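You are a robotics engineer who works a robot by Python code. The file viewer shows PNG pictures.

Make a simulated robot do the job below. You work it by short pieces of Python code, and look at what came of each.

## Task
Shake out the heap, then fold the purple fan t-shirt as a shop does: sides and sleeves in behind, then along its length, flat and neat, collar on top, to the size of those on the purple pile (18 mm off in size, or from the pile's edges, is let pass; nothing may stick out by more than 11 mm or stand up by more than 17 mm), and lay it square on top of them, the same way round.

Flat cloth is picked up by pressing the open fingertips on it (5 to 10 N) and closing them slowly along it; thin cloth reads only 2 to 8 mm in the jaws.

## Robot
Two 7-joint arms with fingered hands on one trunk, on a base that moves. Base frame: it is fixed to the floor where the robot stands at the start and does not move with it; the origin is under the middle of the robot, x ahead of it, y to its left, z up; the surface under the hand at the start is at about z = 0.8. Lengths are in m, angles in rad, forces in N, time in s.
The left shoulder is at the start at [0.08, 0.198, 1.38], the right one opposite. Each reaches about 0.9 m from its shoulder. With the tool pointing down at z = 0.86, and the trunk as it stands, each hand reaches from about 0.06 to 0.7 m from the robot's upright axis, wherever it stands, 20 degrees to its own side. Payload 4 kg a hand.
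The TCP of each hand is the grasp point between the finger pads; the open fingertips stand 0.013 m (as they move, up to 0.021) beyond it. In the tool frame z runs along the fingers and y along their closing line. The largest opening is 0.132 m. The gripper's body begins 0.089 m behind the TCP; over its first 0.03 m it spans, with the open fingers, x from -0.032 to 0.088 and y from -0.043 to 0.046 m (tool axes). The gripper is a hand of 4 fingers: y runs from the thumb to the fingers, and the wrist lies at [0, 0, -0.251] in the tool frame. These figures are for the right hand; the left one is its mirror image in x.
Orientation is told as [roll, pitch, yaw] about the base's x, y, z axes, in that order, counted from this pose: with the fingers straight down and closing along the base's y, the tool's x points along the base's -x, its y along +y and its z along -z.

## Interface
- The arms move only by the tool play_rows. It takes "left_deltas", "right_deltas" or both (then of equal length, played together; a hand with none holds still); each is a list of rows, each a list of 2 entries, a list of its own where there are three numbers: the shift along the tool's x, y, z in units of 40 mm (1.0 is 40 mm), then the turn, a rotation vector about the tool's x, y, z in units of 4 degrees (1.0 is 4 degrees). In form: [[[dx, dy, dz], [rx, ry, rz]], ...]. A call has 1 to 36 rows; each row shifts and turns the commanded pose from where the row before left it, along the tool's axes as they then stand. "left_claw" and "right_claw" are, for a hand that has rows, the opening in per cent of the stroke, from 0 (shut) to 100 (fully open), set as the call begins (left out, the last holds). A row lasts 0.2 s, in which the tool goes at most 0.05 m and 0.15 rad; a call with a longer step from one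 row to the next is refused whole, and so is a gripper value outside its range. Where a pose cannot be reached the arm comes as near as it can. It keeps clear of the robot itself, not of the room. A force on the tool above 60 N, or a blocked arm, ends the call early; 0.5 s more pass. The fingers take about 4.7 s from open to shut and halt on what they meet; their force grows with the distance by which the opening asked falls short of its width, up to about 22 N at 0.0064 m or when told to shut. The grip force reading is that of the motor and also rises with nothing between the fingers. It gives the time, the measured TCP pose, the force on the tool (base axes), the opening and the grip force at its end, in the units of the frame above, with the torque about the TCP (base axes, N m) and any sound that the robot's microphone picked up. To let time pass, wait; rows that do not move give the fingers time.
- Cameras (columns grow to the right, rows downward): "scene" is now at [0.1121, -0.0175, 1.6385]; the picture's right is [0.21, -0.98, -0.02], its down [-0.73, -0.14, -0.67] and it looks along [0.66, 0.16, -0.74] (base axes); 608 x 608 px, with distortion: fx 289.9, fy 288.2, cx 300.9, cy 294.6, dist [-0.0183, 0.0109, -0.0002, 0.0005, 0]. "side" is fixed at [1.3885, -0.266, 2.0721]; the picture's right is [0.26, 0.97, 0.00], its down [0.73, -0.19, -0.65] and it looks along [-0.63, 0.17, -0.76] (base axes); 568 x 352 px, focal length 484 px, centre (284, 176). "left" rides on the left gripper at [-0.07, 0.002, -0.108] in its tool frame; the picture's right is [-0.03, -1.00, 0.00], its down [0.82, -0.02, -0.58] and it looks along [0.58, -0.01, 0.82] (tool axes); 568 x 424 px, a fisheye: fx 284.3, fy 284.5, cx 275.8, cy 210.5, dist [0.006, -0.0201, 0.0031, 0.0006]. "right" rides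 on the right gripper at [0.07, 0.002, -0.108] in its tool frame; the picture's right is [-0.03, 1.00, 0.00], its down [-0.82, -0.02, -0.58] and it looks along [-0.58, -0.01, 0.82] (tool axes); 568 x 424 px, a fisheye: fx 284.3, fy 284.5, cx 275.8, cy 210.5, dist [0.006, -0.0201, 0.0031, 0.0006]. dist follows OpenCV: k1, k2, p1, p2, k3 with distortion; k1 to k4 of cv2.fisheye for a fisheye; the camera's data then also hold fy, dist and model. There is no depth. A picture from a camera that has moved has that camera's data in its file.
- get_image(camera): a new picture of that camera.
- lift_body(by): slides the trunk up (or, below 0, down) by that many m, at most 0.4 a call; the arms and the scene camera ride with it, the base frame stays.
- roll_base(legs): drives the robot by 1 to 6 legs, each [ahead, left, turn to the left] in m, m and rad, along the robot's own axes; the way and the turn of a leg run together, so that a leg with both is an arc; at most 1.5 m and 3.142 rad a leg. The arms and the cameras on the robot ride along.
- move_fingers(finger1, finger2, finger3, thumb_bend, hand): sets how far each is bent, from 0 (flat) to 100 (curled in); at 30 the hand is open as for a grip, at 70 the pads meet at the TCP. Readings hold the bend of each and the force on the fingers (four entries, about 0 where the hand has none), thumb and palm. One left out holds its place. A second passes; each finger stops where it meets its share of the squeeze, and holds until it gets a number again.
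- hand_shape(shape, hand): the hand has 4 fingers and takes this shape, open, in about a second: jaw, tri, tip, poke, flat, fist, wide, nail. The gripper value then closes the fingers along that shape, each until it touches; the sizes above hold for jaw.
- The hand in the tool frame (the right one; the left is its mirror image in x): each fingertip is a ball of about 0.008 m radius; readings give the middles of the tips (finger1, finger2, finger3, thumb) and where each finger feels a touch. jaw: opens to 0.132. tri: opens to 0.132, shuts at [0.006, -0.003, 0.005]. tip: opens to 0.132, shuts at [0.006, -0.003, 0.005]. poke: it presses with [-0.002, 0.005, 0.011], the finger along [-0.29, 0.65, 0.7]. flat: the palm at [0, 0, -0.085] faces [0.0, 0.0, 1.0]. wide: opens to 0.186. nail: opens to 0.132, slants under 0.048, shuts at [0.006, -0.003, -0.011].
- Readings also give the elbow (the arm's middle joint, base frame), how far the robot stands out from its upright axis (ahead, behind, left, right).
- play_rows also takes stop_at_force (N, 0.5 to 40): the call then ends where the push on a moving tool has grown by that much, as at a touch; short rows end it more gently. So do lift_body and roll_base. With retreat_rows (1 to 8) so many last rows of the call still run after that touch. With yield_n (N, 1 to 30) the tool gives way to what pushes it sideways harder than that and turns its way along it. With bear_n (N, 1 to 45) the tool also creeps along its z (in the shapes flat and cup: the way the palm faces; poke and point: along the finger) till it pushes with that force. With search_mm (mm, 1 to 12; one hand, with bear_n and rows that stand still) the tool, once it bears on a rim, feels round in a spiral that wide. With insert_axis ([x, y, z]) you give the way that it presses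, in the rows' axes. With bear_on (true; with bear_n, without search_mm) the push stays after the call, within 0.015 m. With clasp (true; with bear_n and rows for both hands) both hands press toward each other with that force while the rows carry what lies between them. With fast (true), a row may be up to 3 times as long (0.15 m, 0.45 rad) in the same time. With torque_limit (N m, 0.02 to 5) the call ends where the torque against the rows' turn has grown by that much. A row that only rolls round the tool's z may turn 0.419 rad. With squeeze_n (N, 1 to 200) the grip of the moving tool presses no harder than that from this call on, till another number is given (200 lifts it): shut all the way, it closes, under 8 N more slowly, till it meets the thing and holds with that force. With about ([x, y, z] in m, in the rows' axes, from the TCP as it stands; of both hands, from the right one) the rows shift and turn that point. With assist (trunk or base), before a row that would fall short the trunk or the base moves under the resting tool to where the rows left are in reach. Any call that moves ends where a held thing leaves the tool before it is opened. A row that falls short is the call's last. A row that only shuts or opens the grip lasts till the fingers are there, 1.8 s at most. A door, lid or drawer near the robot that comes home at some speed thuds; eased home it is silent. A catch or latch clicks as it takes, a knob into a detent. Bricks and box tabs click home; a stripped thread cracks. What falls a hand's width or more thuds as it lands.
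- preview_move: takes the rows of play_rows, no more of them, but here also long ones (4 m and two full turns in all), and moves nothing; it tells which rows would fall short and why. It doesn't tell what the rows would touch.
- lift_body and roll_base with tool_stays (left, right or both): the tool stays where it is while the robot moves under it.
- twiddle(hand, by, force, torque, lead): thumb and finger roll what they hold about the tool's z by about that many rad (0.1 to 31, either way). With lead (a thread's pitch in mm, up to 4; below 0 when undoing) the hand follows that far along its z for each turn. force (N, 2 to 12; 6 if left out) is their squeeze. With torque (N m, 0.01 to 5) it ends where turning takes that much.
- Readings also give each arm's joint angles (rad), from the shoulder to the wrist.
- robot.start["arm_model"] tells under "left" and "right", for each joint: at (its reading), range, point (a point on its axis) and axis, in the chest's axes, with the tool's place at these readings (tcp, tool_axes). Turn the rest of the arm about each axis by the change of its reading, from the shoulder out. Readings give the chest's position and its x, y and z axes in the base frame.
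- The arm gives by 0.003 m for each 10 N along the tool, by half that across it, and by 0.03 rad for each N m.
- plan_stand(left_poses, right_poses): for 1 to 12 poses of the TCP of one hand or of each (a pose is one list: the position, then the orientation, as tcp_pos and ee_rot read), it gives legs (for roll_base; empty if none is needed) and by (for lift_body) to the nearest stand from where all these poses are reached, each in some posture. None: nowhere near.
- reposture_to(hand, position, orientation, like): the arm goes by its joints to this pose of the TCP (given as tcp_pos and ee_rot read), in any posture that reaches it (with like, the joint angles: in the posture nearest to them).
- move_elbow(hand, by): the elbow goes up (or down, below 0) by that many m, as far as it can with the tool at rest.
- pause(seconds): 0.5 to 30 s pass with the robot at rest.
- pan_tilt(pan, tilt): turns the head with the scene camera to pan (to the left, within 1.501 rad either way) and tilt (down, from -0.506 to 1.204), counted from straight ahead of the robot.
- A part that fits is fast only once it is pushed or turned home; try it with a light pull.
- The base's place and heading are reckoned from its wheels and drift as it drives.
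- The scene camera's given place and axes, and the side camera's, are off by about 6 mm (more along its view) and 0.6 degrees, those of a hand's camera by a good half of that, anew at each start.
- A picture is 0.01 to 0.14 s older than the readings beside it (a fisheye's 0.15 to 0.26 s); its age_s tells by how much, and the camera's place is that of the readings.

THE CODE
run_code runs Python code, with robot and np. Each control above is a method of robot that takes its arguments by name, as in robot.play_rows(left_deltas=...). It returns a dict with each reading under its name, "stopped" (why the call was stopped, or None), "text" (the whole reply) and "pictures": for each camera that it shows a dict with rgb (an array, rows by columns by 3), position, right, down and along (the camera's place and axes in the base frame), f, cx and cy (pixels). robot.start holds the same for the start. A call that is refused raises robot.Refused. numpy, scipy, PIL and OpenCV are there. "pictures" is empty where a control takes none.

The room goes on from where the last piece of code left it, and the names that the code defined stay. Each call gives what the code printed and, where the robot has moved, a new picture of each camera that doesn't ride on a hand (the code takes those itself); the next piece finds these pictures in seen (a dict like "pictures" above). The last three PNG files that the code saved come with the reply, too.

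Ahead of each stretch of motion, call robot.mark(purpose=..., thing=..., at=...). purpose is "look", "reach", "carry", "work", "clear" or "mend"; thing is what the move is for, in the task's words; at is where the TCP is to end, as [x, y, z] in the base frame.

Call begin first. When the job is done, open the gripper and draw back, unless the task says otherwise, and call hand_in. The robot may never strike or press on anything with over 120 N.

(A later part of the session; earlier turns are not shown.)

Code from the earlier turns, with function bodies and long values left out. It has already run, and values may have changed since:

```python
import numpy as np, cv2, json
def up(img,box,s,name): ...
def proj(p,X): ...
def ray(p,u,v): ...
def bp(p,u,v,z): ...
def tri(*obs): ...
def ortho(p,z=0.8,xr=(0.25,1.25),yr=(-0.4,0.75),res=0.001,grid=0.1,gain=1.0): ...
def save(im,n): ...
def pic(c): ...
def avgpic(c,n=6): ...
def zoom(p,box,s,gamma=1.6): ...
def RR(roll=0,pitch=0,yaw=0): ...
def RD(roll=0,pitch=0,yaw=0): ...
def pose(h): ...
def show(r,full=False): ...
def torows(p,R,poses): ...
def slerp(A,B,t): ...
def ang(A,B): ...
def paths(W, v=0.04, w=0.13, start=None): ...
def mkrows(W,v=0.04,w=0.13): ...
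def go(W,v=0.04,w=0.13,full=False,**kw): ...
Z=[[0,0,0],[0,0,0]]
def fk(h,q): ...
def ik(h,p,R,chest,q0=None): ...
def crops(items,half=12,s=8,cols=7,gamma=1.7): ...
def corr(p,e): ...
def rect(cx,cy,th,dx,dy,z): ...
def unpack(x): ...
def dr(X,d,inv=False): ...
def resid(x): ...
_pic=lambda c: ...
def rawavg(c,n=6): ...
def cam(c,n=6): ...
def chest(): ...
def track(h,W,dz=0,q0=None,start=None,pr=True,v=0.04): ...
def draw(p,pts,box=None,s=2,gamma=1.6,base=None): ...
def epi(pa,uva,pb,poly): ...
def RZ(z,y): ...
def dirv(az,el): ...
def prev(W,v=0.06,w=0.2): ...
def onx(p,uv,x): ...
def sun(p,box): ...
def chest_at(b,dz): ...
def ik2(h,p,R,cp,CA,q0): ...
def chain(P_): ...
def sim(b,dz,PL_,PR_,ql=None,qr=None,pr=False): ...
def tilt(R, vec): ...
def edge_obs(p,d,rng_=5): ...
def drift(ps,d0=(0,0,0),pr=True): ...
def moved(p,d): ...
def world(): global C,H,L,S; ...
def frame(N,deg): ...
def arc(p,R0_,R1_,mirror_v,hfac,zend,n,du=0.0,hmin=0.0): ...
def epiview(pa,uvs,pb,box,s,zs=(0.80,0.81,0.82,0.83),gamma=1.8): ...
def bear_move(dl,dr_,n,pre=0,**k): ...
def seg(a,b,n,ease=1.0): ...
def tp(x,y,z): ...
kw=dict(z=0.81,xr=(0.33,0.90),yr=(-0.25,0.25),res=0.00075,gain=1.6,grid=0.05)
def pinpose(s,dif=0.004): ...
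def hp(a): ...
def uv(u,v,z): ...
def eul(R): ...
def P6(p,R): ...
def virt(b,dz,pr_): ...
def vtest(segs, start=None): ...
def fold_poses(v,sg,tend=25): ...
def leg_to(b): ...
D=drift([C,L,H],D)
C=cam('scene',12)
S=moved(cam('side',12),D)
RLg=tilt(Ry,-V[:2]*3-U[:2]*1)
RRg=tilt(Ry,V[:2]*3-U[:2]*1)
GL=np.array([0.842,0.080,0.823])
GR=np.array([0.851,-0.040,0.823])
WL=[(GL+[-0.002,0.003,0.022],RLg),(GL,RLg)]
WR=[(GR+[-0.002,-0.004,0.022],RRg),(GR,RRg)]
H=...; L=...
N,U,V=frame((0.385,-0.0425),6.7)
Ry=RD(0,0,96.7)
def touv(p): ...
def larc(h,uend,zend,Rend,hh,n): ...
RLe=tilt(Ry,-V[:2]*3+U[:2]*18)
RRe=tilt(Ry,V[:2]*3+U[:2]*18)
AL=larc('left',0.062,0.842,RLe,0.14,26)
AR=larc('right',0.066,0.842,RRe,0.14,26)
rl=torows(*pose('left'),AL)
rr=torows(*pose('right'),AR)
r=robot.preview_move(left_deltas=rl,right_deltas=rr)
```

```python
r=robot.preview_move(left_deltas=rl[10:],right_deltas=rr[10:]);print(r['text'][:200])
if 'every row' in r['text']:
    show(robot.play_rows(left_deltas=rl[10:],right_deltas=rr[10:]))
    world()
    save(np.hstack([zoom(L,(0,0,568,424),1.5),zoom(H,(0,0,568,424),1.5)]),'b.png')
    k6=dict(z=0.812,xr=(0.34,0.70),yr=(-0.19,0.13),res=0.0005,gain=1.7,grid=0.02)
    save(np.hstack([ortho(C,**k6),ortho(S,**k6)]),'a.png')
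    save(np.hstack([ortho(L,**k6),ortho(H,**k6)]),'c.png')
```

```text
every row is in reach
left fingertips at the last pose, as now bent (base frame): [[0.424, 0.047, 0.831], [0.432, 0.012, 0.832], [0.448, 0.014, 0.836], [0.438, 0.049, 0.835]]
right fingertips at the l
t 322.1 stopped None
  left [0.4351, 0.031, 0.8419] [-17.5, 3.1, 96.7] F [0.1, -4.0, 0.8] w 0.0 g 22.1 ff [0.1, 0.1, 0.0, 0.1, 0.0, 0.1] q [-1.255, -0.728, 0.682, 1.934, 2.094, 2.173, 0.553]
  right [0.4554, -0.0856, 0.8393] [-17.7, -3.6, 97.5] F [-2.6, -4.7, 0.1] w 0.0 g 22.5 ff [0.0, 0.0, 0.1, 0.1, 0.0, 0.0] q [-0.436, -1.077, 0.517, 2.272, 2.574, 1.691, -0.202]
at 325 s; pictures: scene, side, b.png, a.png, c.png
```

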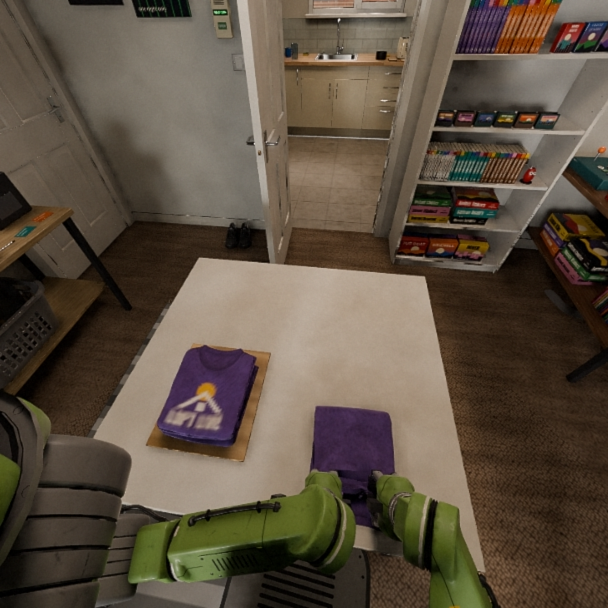

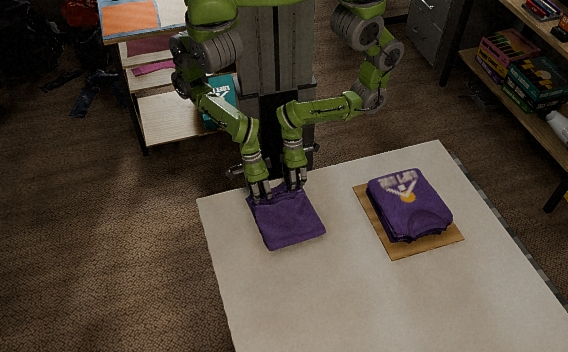

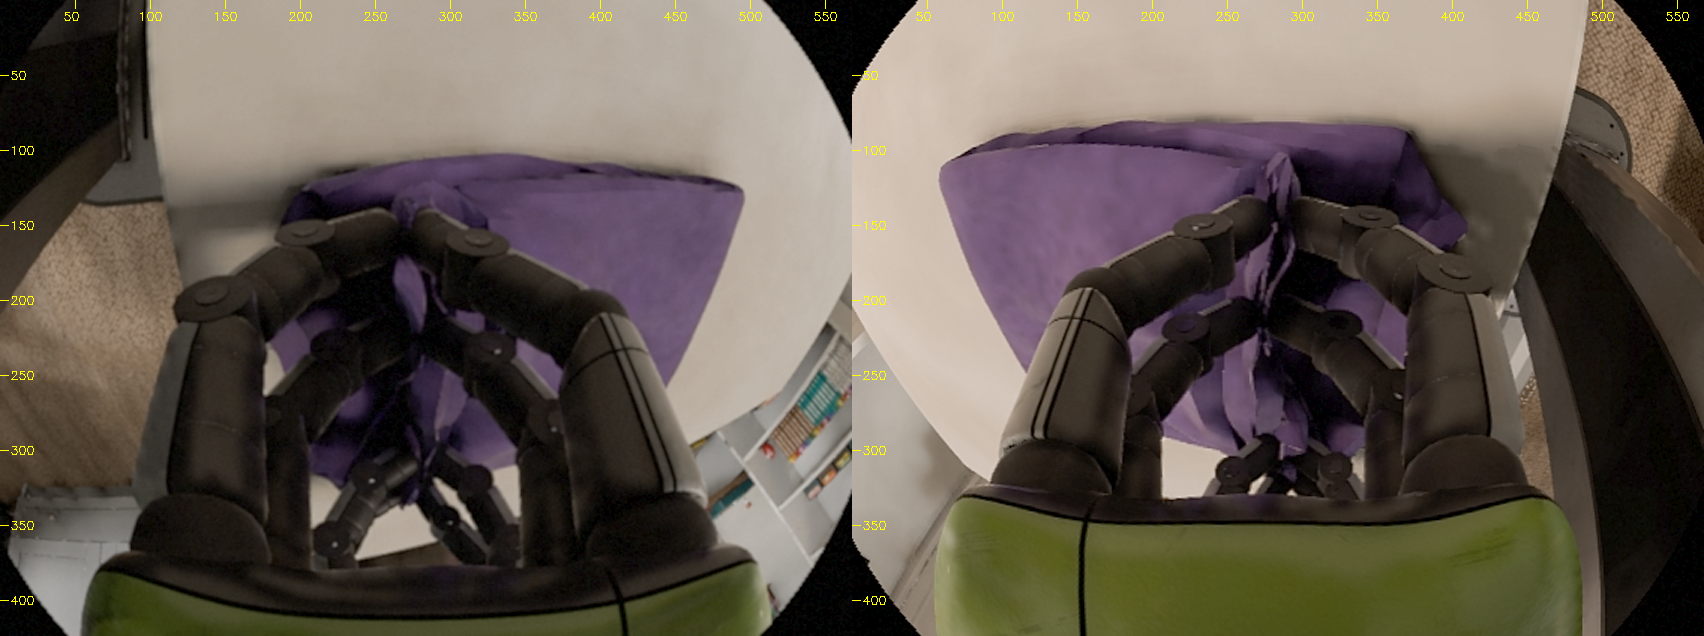

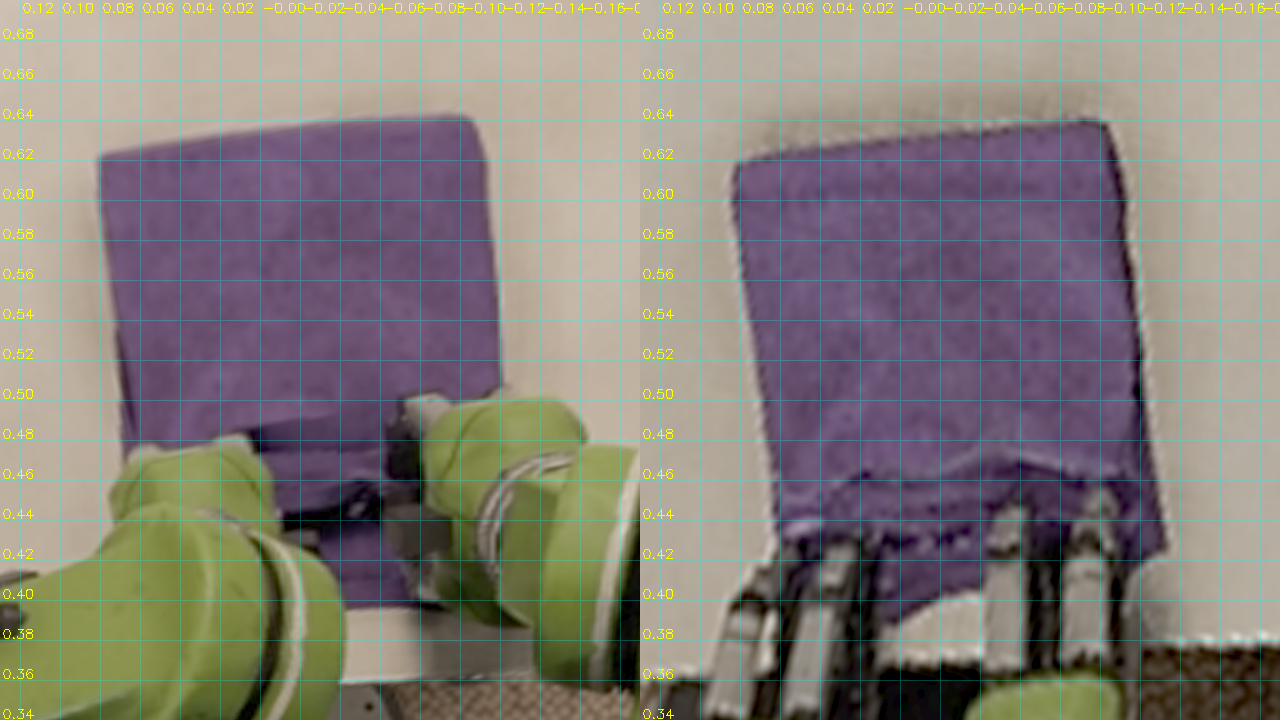

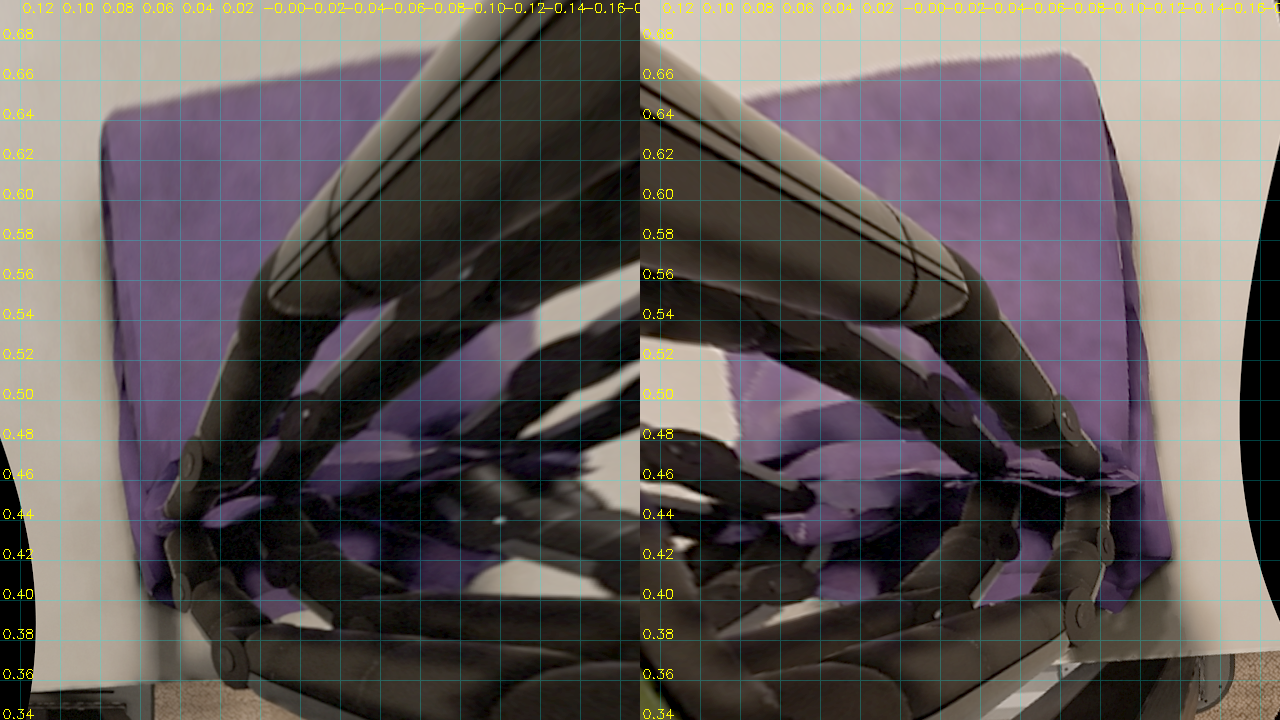

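```python
pl,Rl=pose('left');pr,Rr=pose('right');print(touv(pl),touv(pr))
P1L=seg((pl,Rl),(pl-U*0.014-V*0.003+[0,0,-0.008],Rl),5);P1R=seg((pr,Rr),(pr-U*0.019-V*0.004+[0,0,-0.006],Rr),5)
P2L=seg(P1L[-1],(P1L[-1][0]-U*0.004+[0,0,0.007],Rl),6);P2R=seg(P1R[-1],(P1R[-1][0]-U*0.004+[0,0,0.007],Rr),6)
P3L=seg(P2L[-1],(P2L[-1][0]-U*0.008+[0,0,0.04],Rl),4);P3R=seg(P2R[-1],(P2R[-1][0]-U*0.008+[0,0,0.04],Rr),4)
rl=torows(pl,Rl,P1L+P2L+P3L);rr=torows(pr,Rr,P1R+P2R+P3R)
r=robot.preview_move(left_deltas=rl,right_deltas=rr);print(r['text'][:500])
r=robot.preview_move(left_deltas=rl[:5],right_deltas=rr[:5]);print(r['text'][:500])
if 'every row' in r['text']:
    show(robot.play_rows(left_deltas=rl[:5],right_deltas=rr[:5]))
    world()
    save(np.hstack([zoom(L,(0,0,568,424),1.5),zoom(H,(0,0,568,424),1.5)]),'b.png')
    save(np.hstack([ortho(C,**k6),ortho(S,**k6)]),'a.png')
```

```text
(0.058333148718679124, 0.06715283881240215) (0.06489070495852818, -0.0510192748869018)
every row is in reach
left fingertips at the last pose, as now bent (base frame): [[0.399, 0.041, 0.87], [0.407, 0.006, 0.871], [0.422, 0.008, 0.875], [0.413, 0.043, 0.874]]
right fingertips at the last pose, as now bent (base frame): [[0.416, -0.111, 0.872], [0.417, -0.075, 0.875], [0.432, -0.073, 0.879], [0.432, -0.111, 0.876]]
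every row is in reach
left fingertips at the last pose, as now bent (base frame): [[0.411, 0.043, 0.823], [0.419, 0.008, 0.825], [0.434, 0.01, 0.828], [0.425, 0.045, 0.827]]
right fingertips at the last pose, as now bent (base frame): [[0.428, -0.111, 0.825], [0.429, -0.074, 0.828], [0.445, -0.073, 0.833], [0.445, -0.11, 0.829]]
t 327.8 stopped None
  left [0.4238, 0.0271, 0.8321] [-17.5, 3.1, 96.7] F [-0.7, -3.5, 0.5] w 0.0 g 22.1 ff [0.0, 0.0, 0.0, 0.1, 0.1, 0.1] q [-1.307, -0.737, 0.693, 1.908, 2.096, 2.161, 0.618]
  right [0.437, -0.0923, 0.8339] [-17.6, -3.9, 97.7] F [-3.1, -4.4, -0.9] w 0.0 g 21.9 ff [0.0, 0.0, 0.0, 0.1, 0.0, 0.0] q [-0.436, -1.087, 0.41, 2.354, 2.601, 1.641, -0.182]
at 328 s; pictures: scene, side, b.png, a.png
```

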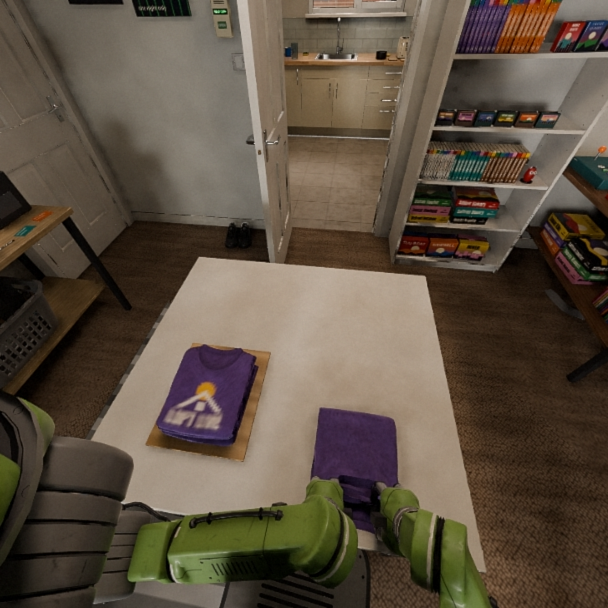

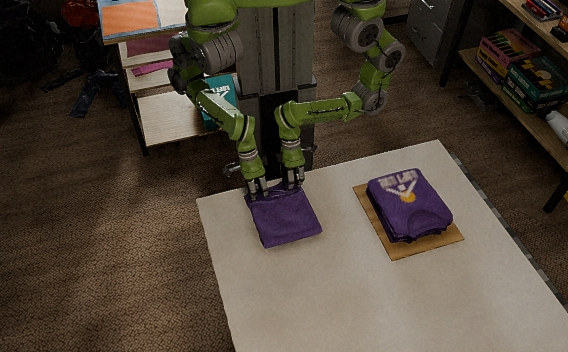

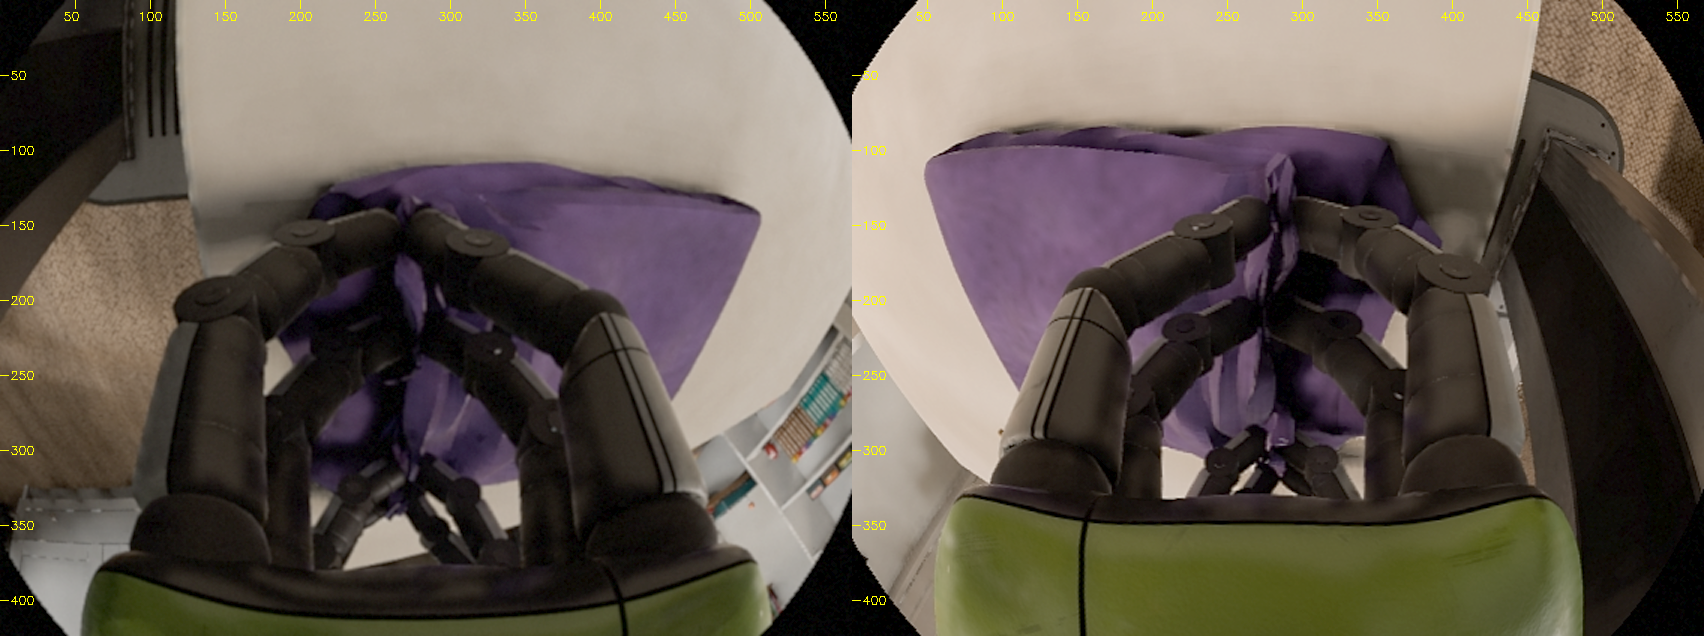

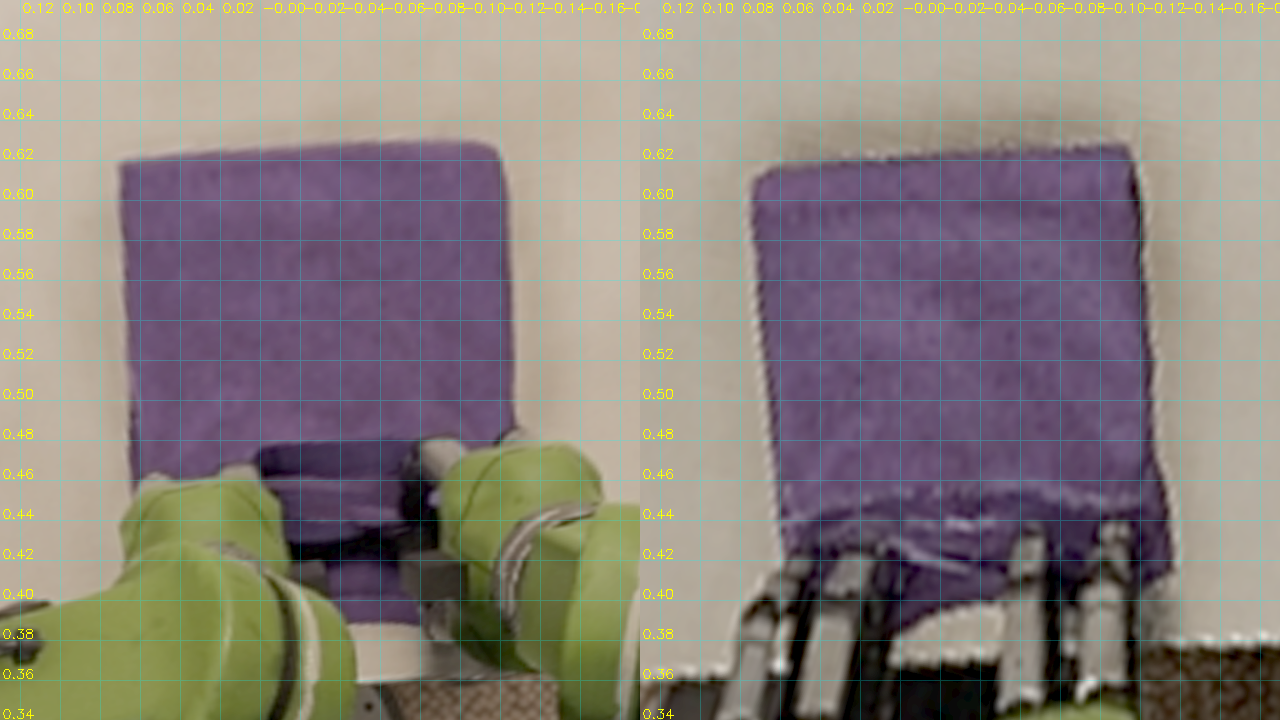

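```python
robot.mark(purpose='clear',thing='purple fan t-shirt, hem corners',at=list(P3L[-1][0]))
show(robot.play_rows(left_deltas=rl[5:],right_deltas=rr[5:],left_claw=28,right_claw=28))
world()
save(np.hstack([zoom(L,(0,0,568,424),1.5),zoom(H,(0,0,568,424),1.5)]),'b.png')
save(np.hstack([ortho(C,**k6),ortho(S,**k6)]),'a.png')
save(np.hstack([ortho(L,**k6),ortho(H,**k6)]),'c.png')
```

```text
t 330.4 stopped None
  left [0.412, 0.0251, 0.8789] [-17.5, 3.1, 96.7] F [-1.0, -3.4, -1.1] w 0.0362 g 0.2 ff [0.0, 0.0, 0.0, 0.0, 0.1, 0.0] q [-1.361, -0.806, 0.852, 1.937, 1.939, 2.377, 0.489]
  right [0.4245, -0.0931, 0.881] [-17.6, -3.8, 97.7] F [-4.4, -4.5, 0.4] w 0.0383 g 0.0 ff [0.1, 0.0, 0.0, 0.0, 0.1, 0.0] q [-0.522, -1.155, 0.449, 2.498, 2.505, 1.799, -0.175]
at 330 s; pictures: scene, side, b.png, a.png, c.png
```

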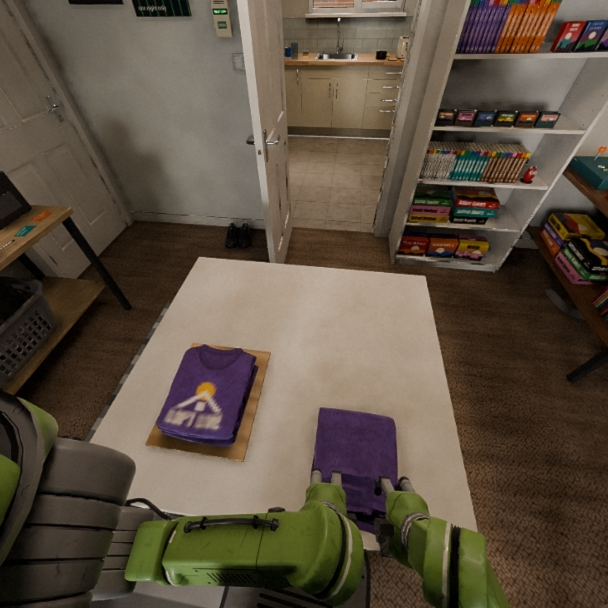

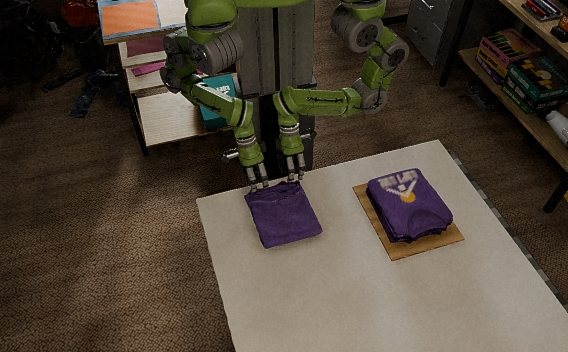

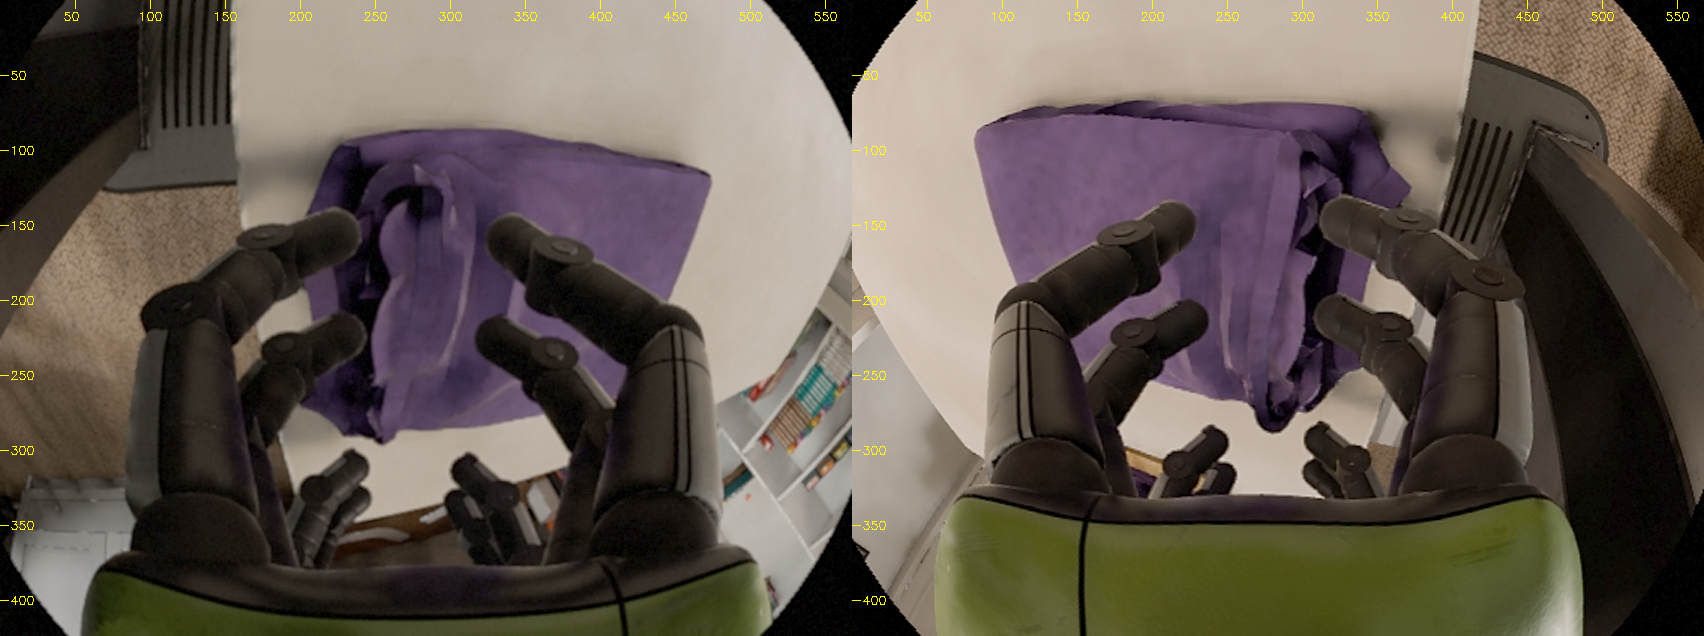

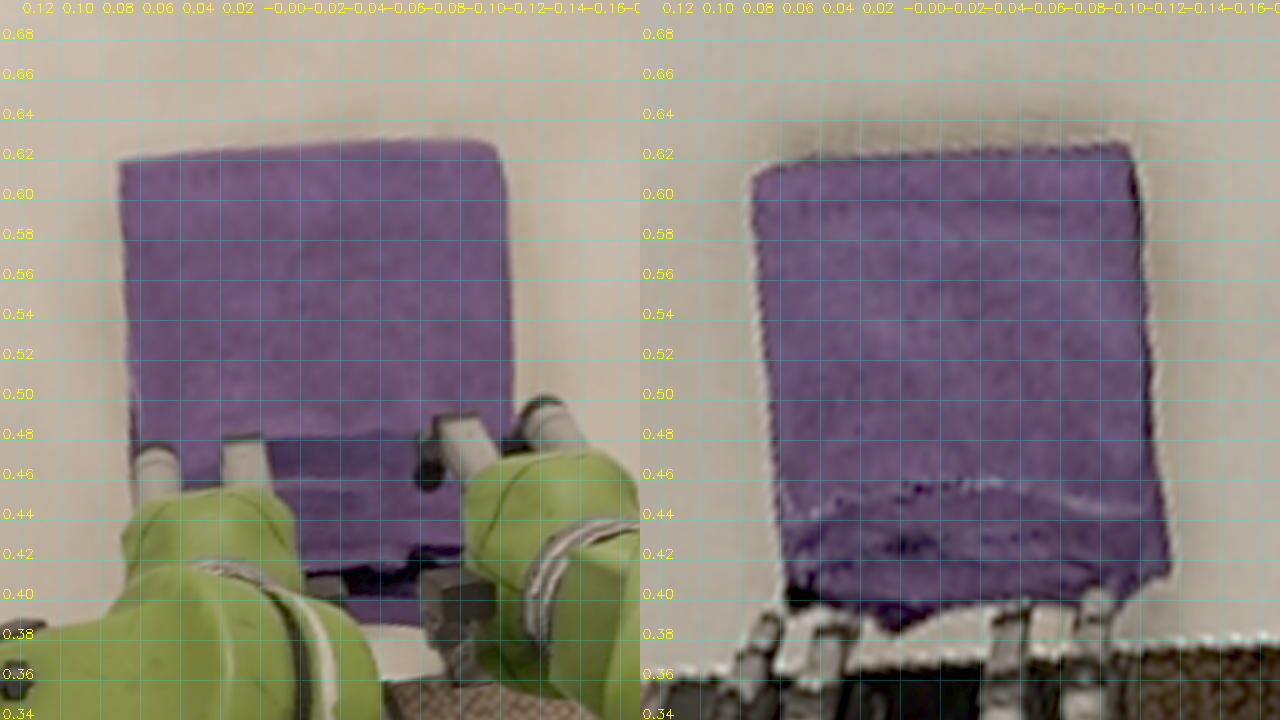

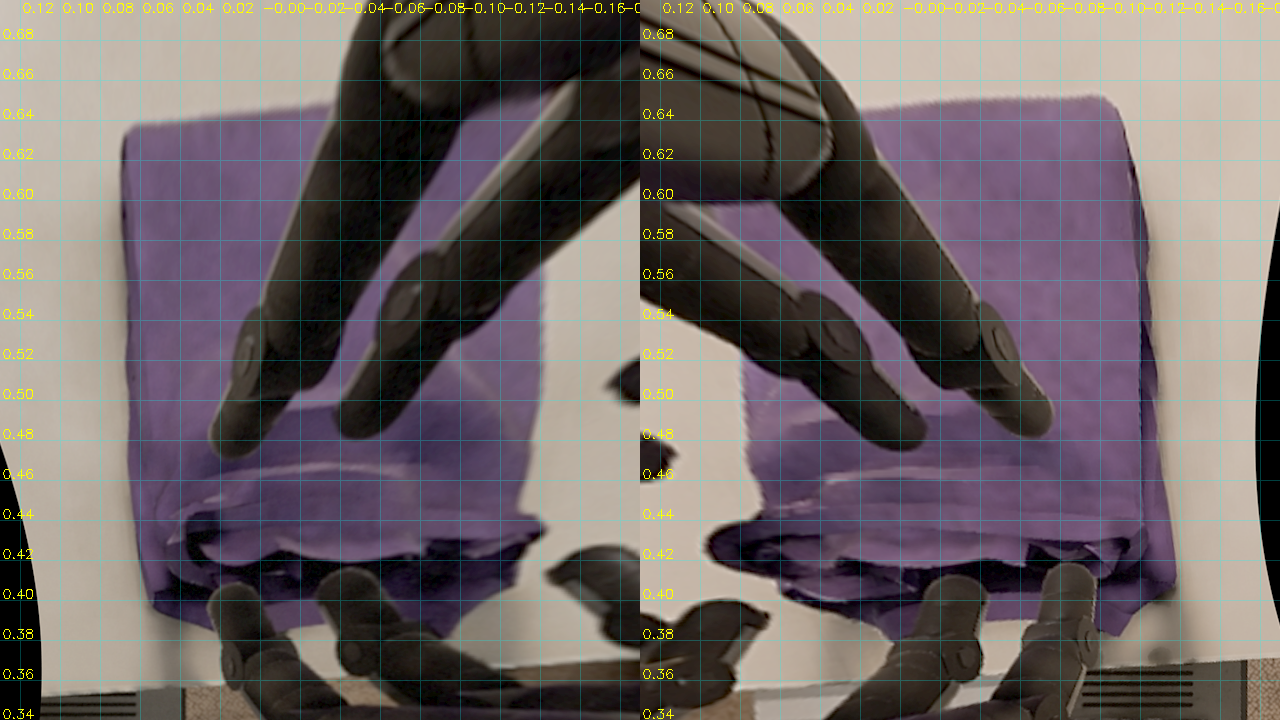

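```python
L=cam('left',10);H=cam('right',10)
save(np.hstack([zoom(L,(190,70,380,310),4,2),zoom(H,(200,50,390,290),4,2)]),'b.png')
save(zoom(moved(cam('side',12),D),(235,170,335,255),10,2.2),'a.png')
```

```text
at 330 s; pictures: b.png, a.png
```

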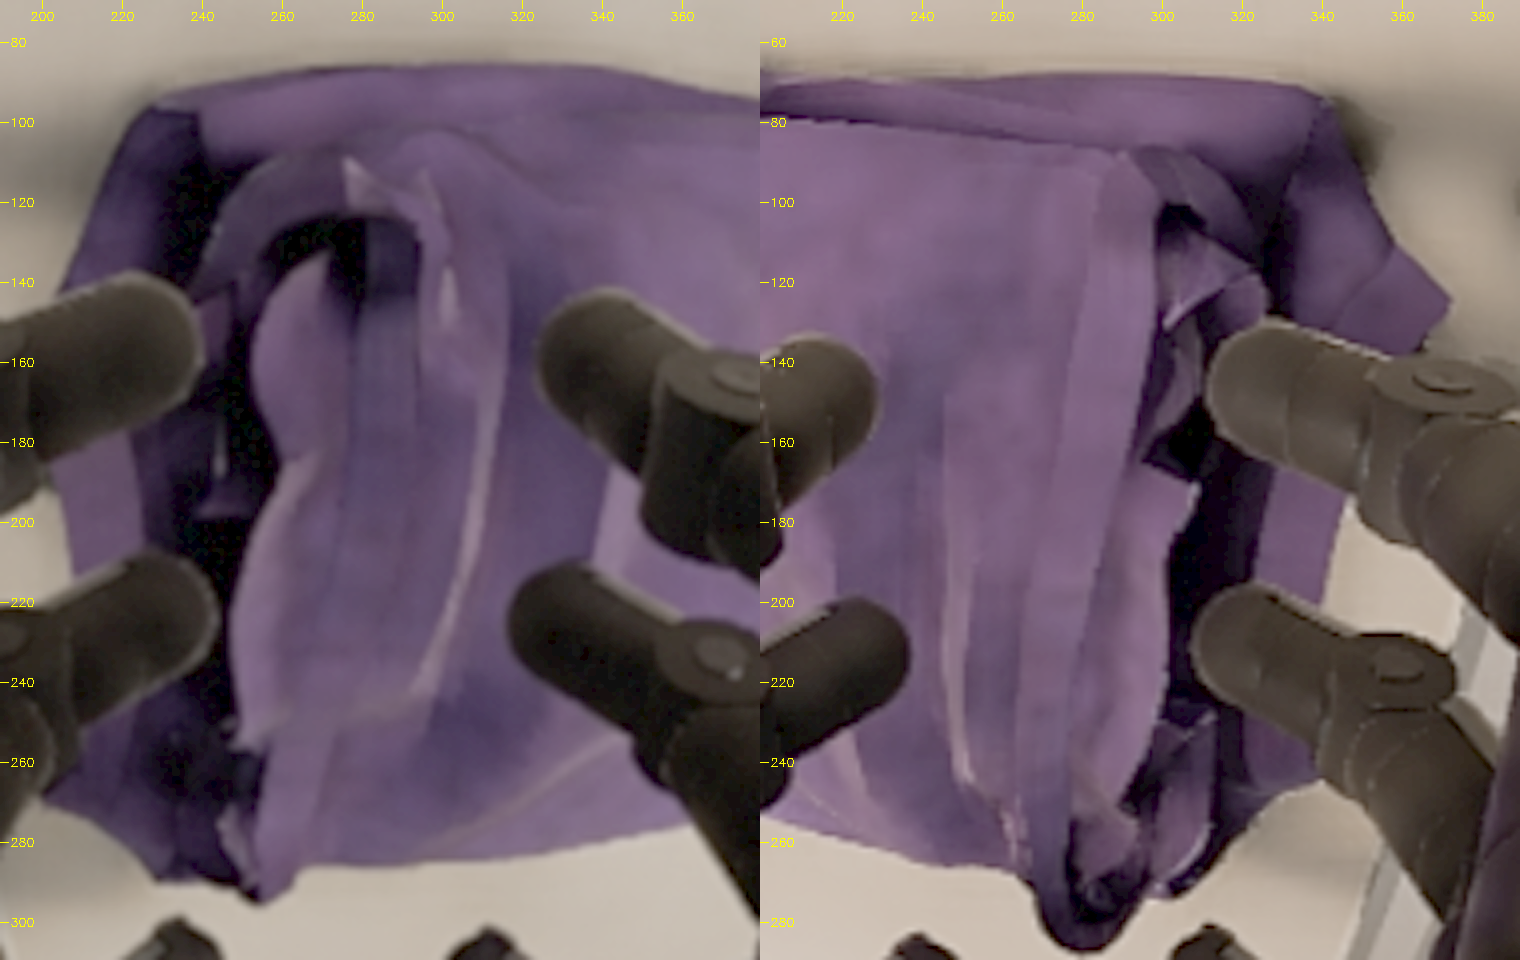

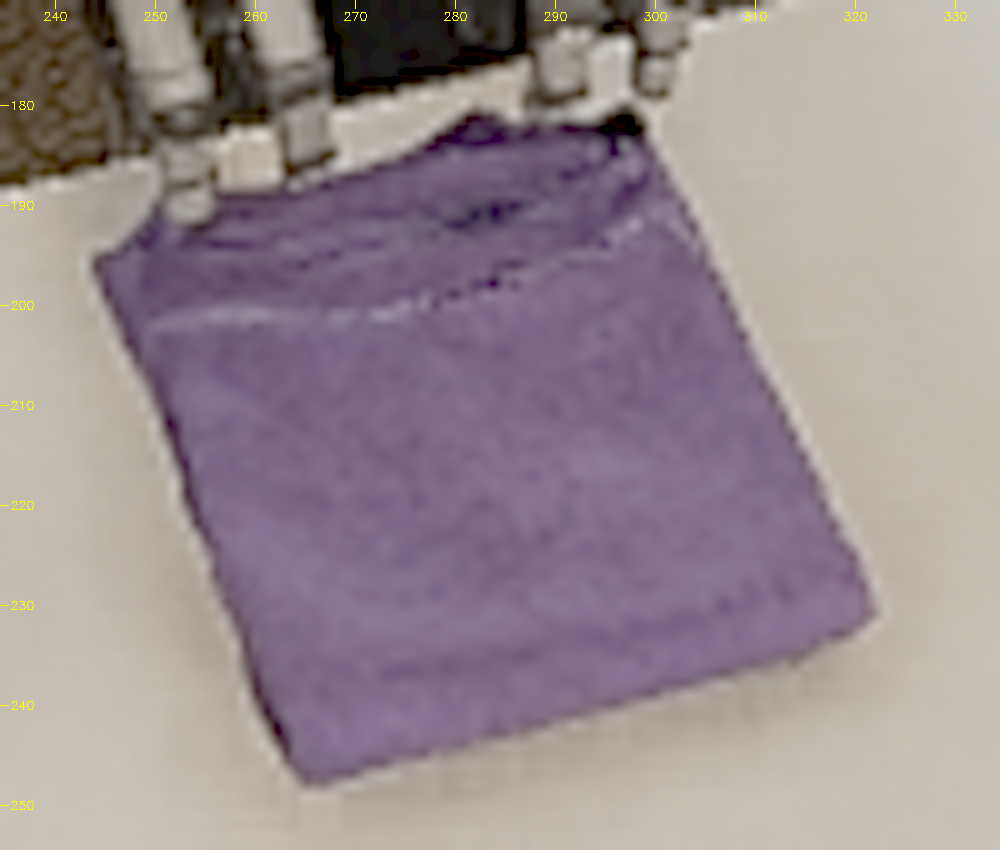

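```python
for n,a,b in [('cone top',(272,112),(281,286)),('cone front wall',(295,125),(268,277)),('cone back',(245,125),(296,273)),('back ply bulge',(252,160),(296,256)),('notch',(249,256),(309,170)),('right corner',(255,295),(295,92)),('right edge',(252,275),(297,130)),('ridge',(312,175),(252,244)),('ridge2',(297,242),(246,150)),('L shoulder',(229,94),(304,274)),('R neck',(200,268),(372,125)),('R shoulder',(229,290),(341,74))]:
    X,e=tri((L,*a),(H,*b));print(n,X,round(e[0],4))
ims=[]
for z in (0.814,0.822,0.830,0.838):
    k3=dict(z=z,xr=(0.37,0.51),yr=(-0.15,0.08),res=0.00035,gain=1.7,grid=0)
    a=ortho(L,**k3).mean(2);b=ortho(H,**k3).mean(2)
    ims.append(np.dstack([hp(a),hp(b),hp(b)]).astype(np.uint8))
save(np.vstack([np.hstack(ims[:2]),np.hstack(ims[2:])]),'a.png')
```

```text
cone top [0.4186 0.0525 0.8375] 0.0013
cone front wall [0.4328 0.0454 0.8367] 0.0008
cone back [0.4079 0.0407 0.8264] 0.0017
back ply bulge [0.413  0.0178 0.8259] 0.0
notch [ 0.4182 -0.0694  0.8228] 0.002
right corner [ 0.4312 -0.1234  0.8244] 0.0009
right edge [ 0.4272 -0.097   0.8209] 0.0014
ridge [0.4521 0.0104 0.8329] 0.0002
ridge2 [ 0.466  -0.0688  0.8137] 0.0004
L shoulder [0.4    0.0555 0.8137] 0.0023
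R neck [ 0.3815 -0.1041  0.7999] 0.0005
R shoulder [ 0.4088 -0.1356  0.8054] 0.0005
at 330 s; pictures: a.png
```

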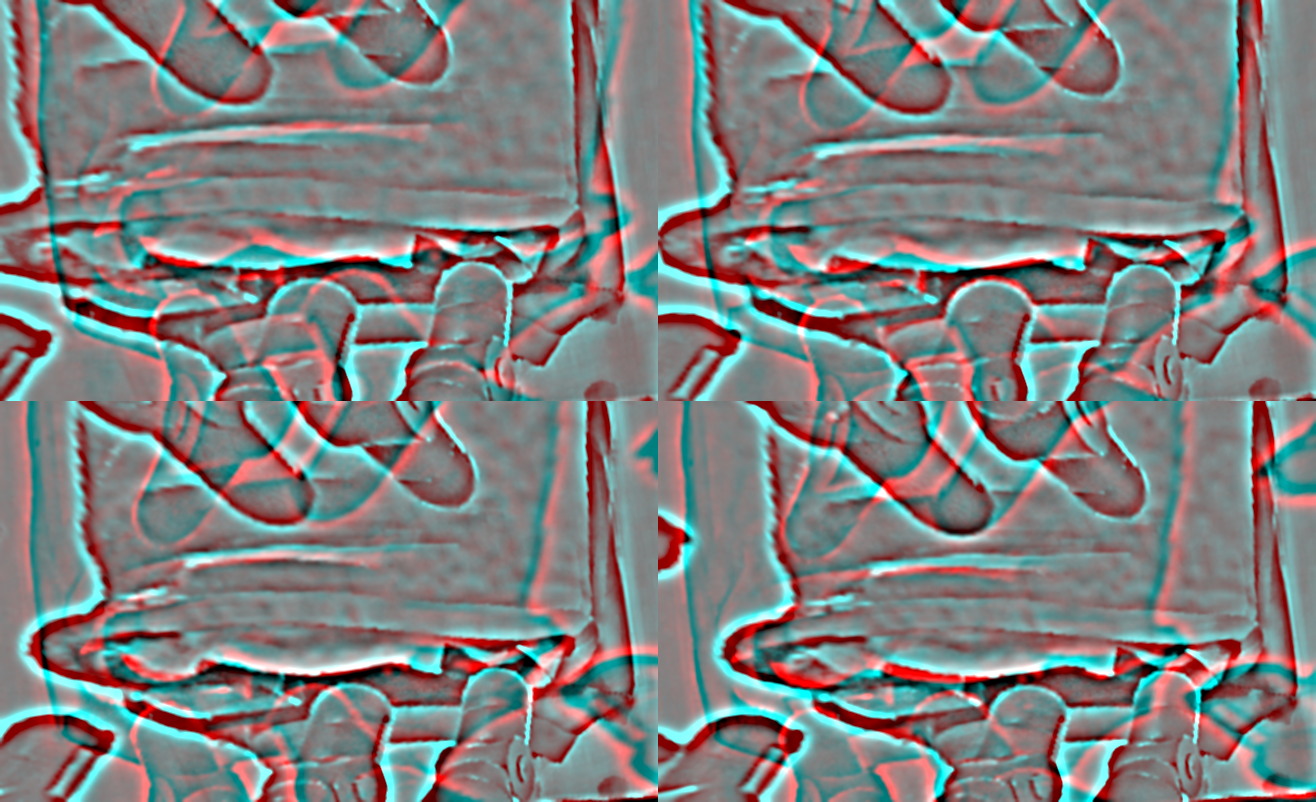

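```python
pl,Rl=pose('left');pr,Rr=pose('right')
Rl2=tilt(RD(0,0,94),[12,-2]);Rr2=tilt(RD(0,0,94),[12,2])
def tq(R,x,y,zb,w=0.037): return (np.array([x,y,zb+0.008])-R@np.array([0,w/2+0.008,0.005]),R)
WL=[tq(Rl2,0.456,0.031,0.852),tq(Rl2,0.452,0.031,0.839),tq(Rl2,0.428,0.031,0.816),tq(Rl2,0.425,0.031,0.809)]
WR=[tq(Rr2,0.448,-0.095,0.830),tq(Rr2,0.437,-0.095,0.809),tq(Rr2,0.437,-0.095,0.809),tq(Rr2,0.437,-0.095,0.809)]
r=prev({'left':WL,'right':WR},v=0.01);print(r['text'])
if 'every row' in r['text']:
    robot.mark(purpose='work',thing='purple fan t-shirt: smooth the hem flat',at=list(WL[-1][0]))
    r=go({'left':WL,'right':WR},v=[0.016,0.007,0.006,0.004])
    world()
    save(np.hstack([zoom(L,(0,0,568,424),1.5),zoom(H,(0,0,568,424),1.5)]),'b.png')
```

```text
15 rows: ['every row is in reach']
every row is in reach
left fingertips at the last pose, as now bent (base frame): [[0.425, 0.049, 0.816], [0.427, 0.013, 0.818], [0.478, 0.017, 0.829], [0.475, 0.053, 0.827]]
right fingertips at the last pose, as now bent (base frame): [[0.439, -0.113, 0.817], [0.437, -0.077, 0.817], [0.489, -0.074, 0.829], [0.492, -0.111, 0.828]]
t 334.3 stopped None
  left [0.4503, 0.0325, 0.828] [-12.2, 2.6, 93.7] F [-0.7, -3.7, 3.2] w 0.0364 g 0.1 ff [0.1, 0.0, 0.0, 0.0, 0.0, 0.1] q [-1.087, -0.74, 0.754, 1.84, 2.253, 2.107, 0.405]
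  right [0.4625, -0.0934, 0.8279] [-12.5, -0.9, 93.9] F [-1.8, -5.8, 3.8] w 0.038 g 0.1 ff [0.1, 0.0, 0.0, 0.0, 0.0, 0.0] q [-0.414, -0.916, 0.449, 2.255, 2.438, 1.93, -0.29]
at 335 s; pictures: scene, side, b.png
```

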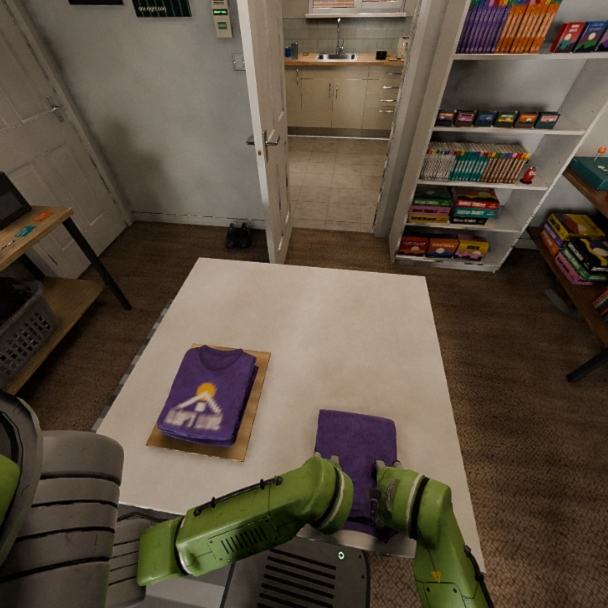

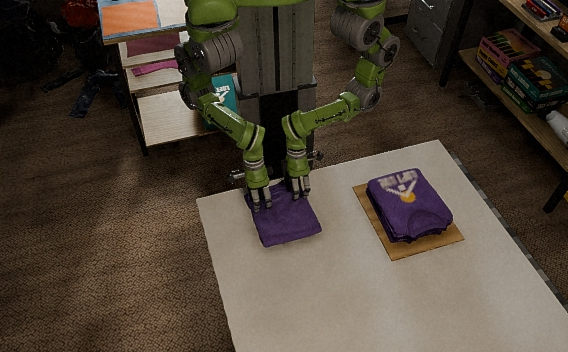

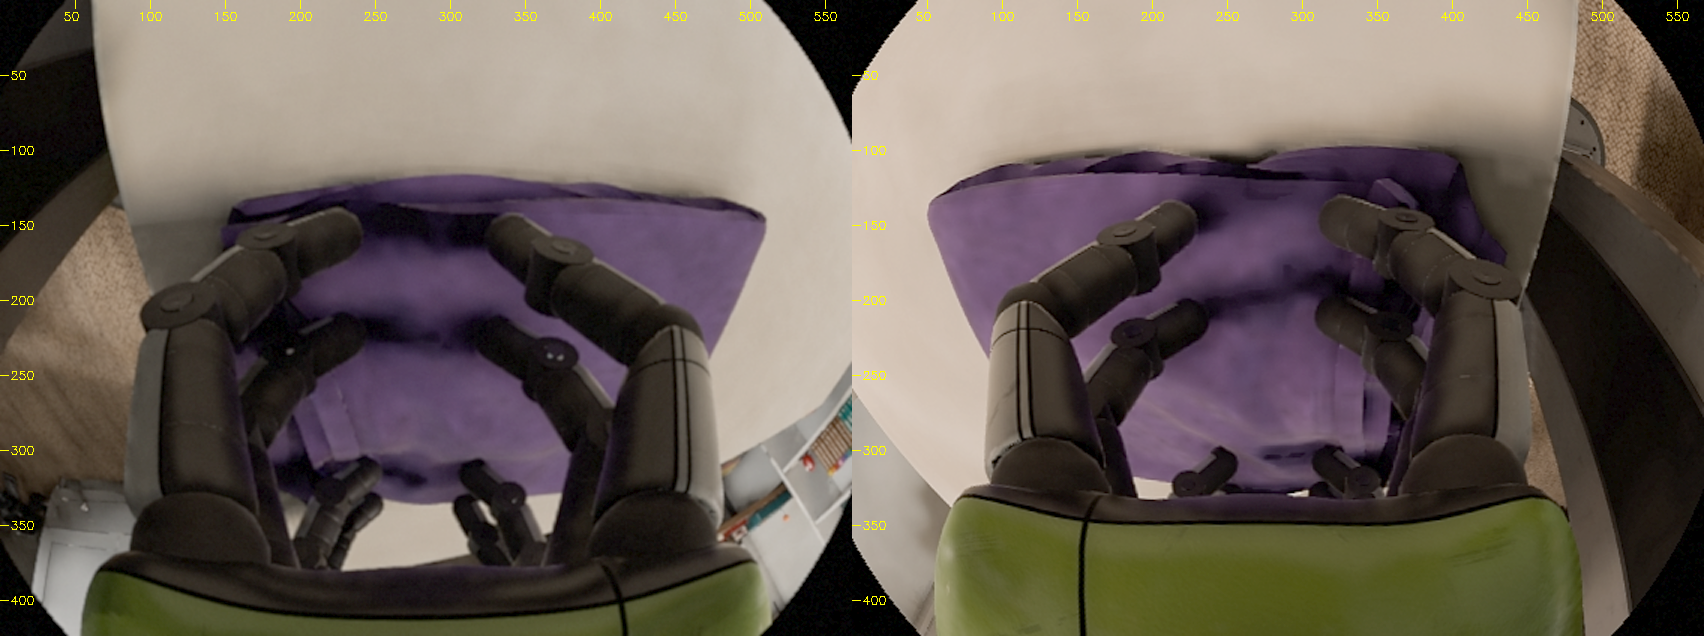

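```python
pl,Rl=pose('left');pr,Rr=pose('right')
Rl3=tilt(RD(0,0,93.5),[0,-3]);Rr3=tilt(RD(0,0,93.5),[0,3])
WL=[(pl+[-0.002,0,0.022],Rl),(np.array([0.50,0.038,0.88]),Rl),(np.array([0.595,0.042,0.88]),Rl3)]
WR=[(pr+[-0.002,0,0.022],Rr),(np.array([0.51,-0.094,0.88]),Rr),(np.array([0.603,-0.088,0.88]),Rr3)]
r=prev({'left':WL,'right':WR},v=0.025)
if 'every row' in r['text']:
    robot.mark(purpose='reach',thing='purple fan t-shirt, folded edge',at=[0.612,0.04,0.82])
    r=go({'left':WL,'right':WR},v=[0.011,0.022,0.025],left_claw=30,right_claw=30)
    world()
    save(np.hstack([zoom(L,(0,0,568,424),1.5),zoom(H,(0,0,568,424),1.5)]),'b.png')
    save(np.hstack([ortho(C,**k6),ortho(S,**k6)]),'a.png')
    save(np.hstack([ortho(L,**k6),ortho(H,**k6)]),'c.png')
```

```text
8 rows: ['every row is in reach']
t 337.8 stopped None
  left [0.5953, 0.0423, 0.8781] [0.1, 3.0, 93.3] F [-0.9, -1.8, -0.8] w 0.0394 g 0.1 ff [0.1, 0.1, 0.1, 0.1, 0.0, 0.0] q [-0.548, -0.424, 1.054, 1.33, 2.239, 2.48, -0.339]
  right [0.6043, -0.0883, 0.8788] [0.0, -2.4, 93.2] F [-5.4, -4.9, -0.6] w 0.0403 g 0.1 ff [0.1, 0.1, 0.1, 0.0, 0.1, 0.0] q [-0.176, -0.532, 1.021, 1.515, 2.044, 2.665, -0.991]
at 338 s; pictures: scene, side, b.png, a.png, c.png
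```

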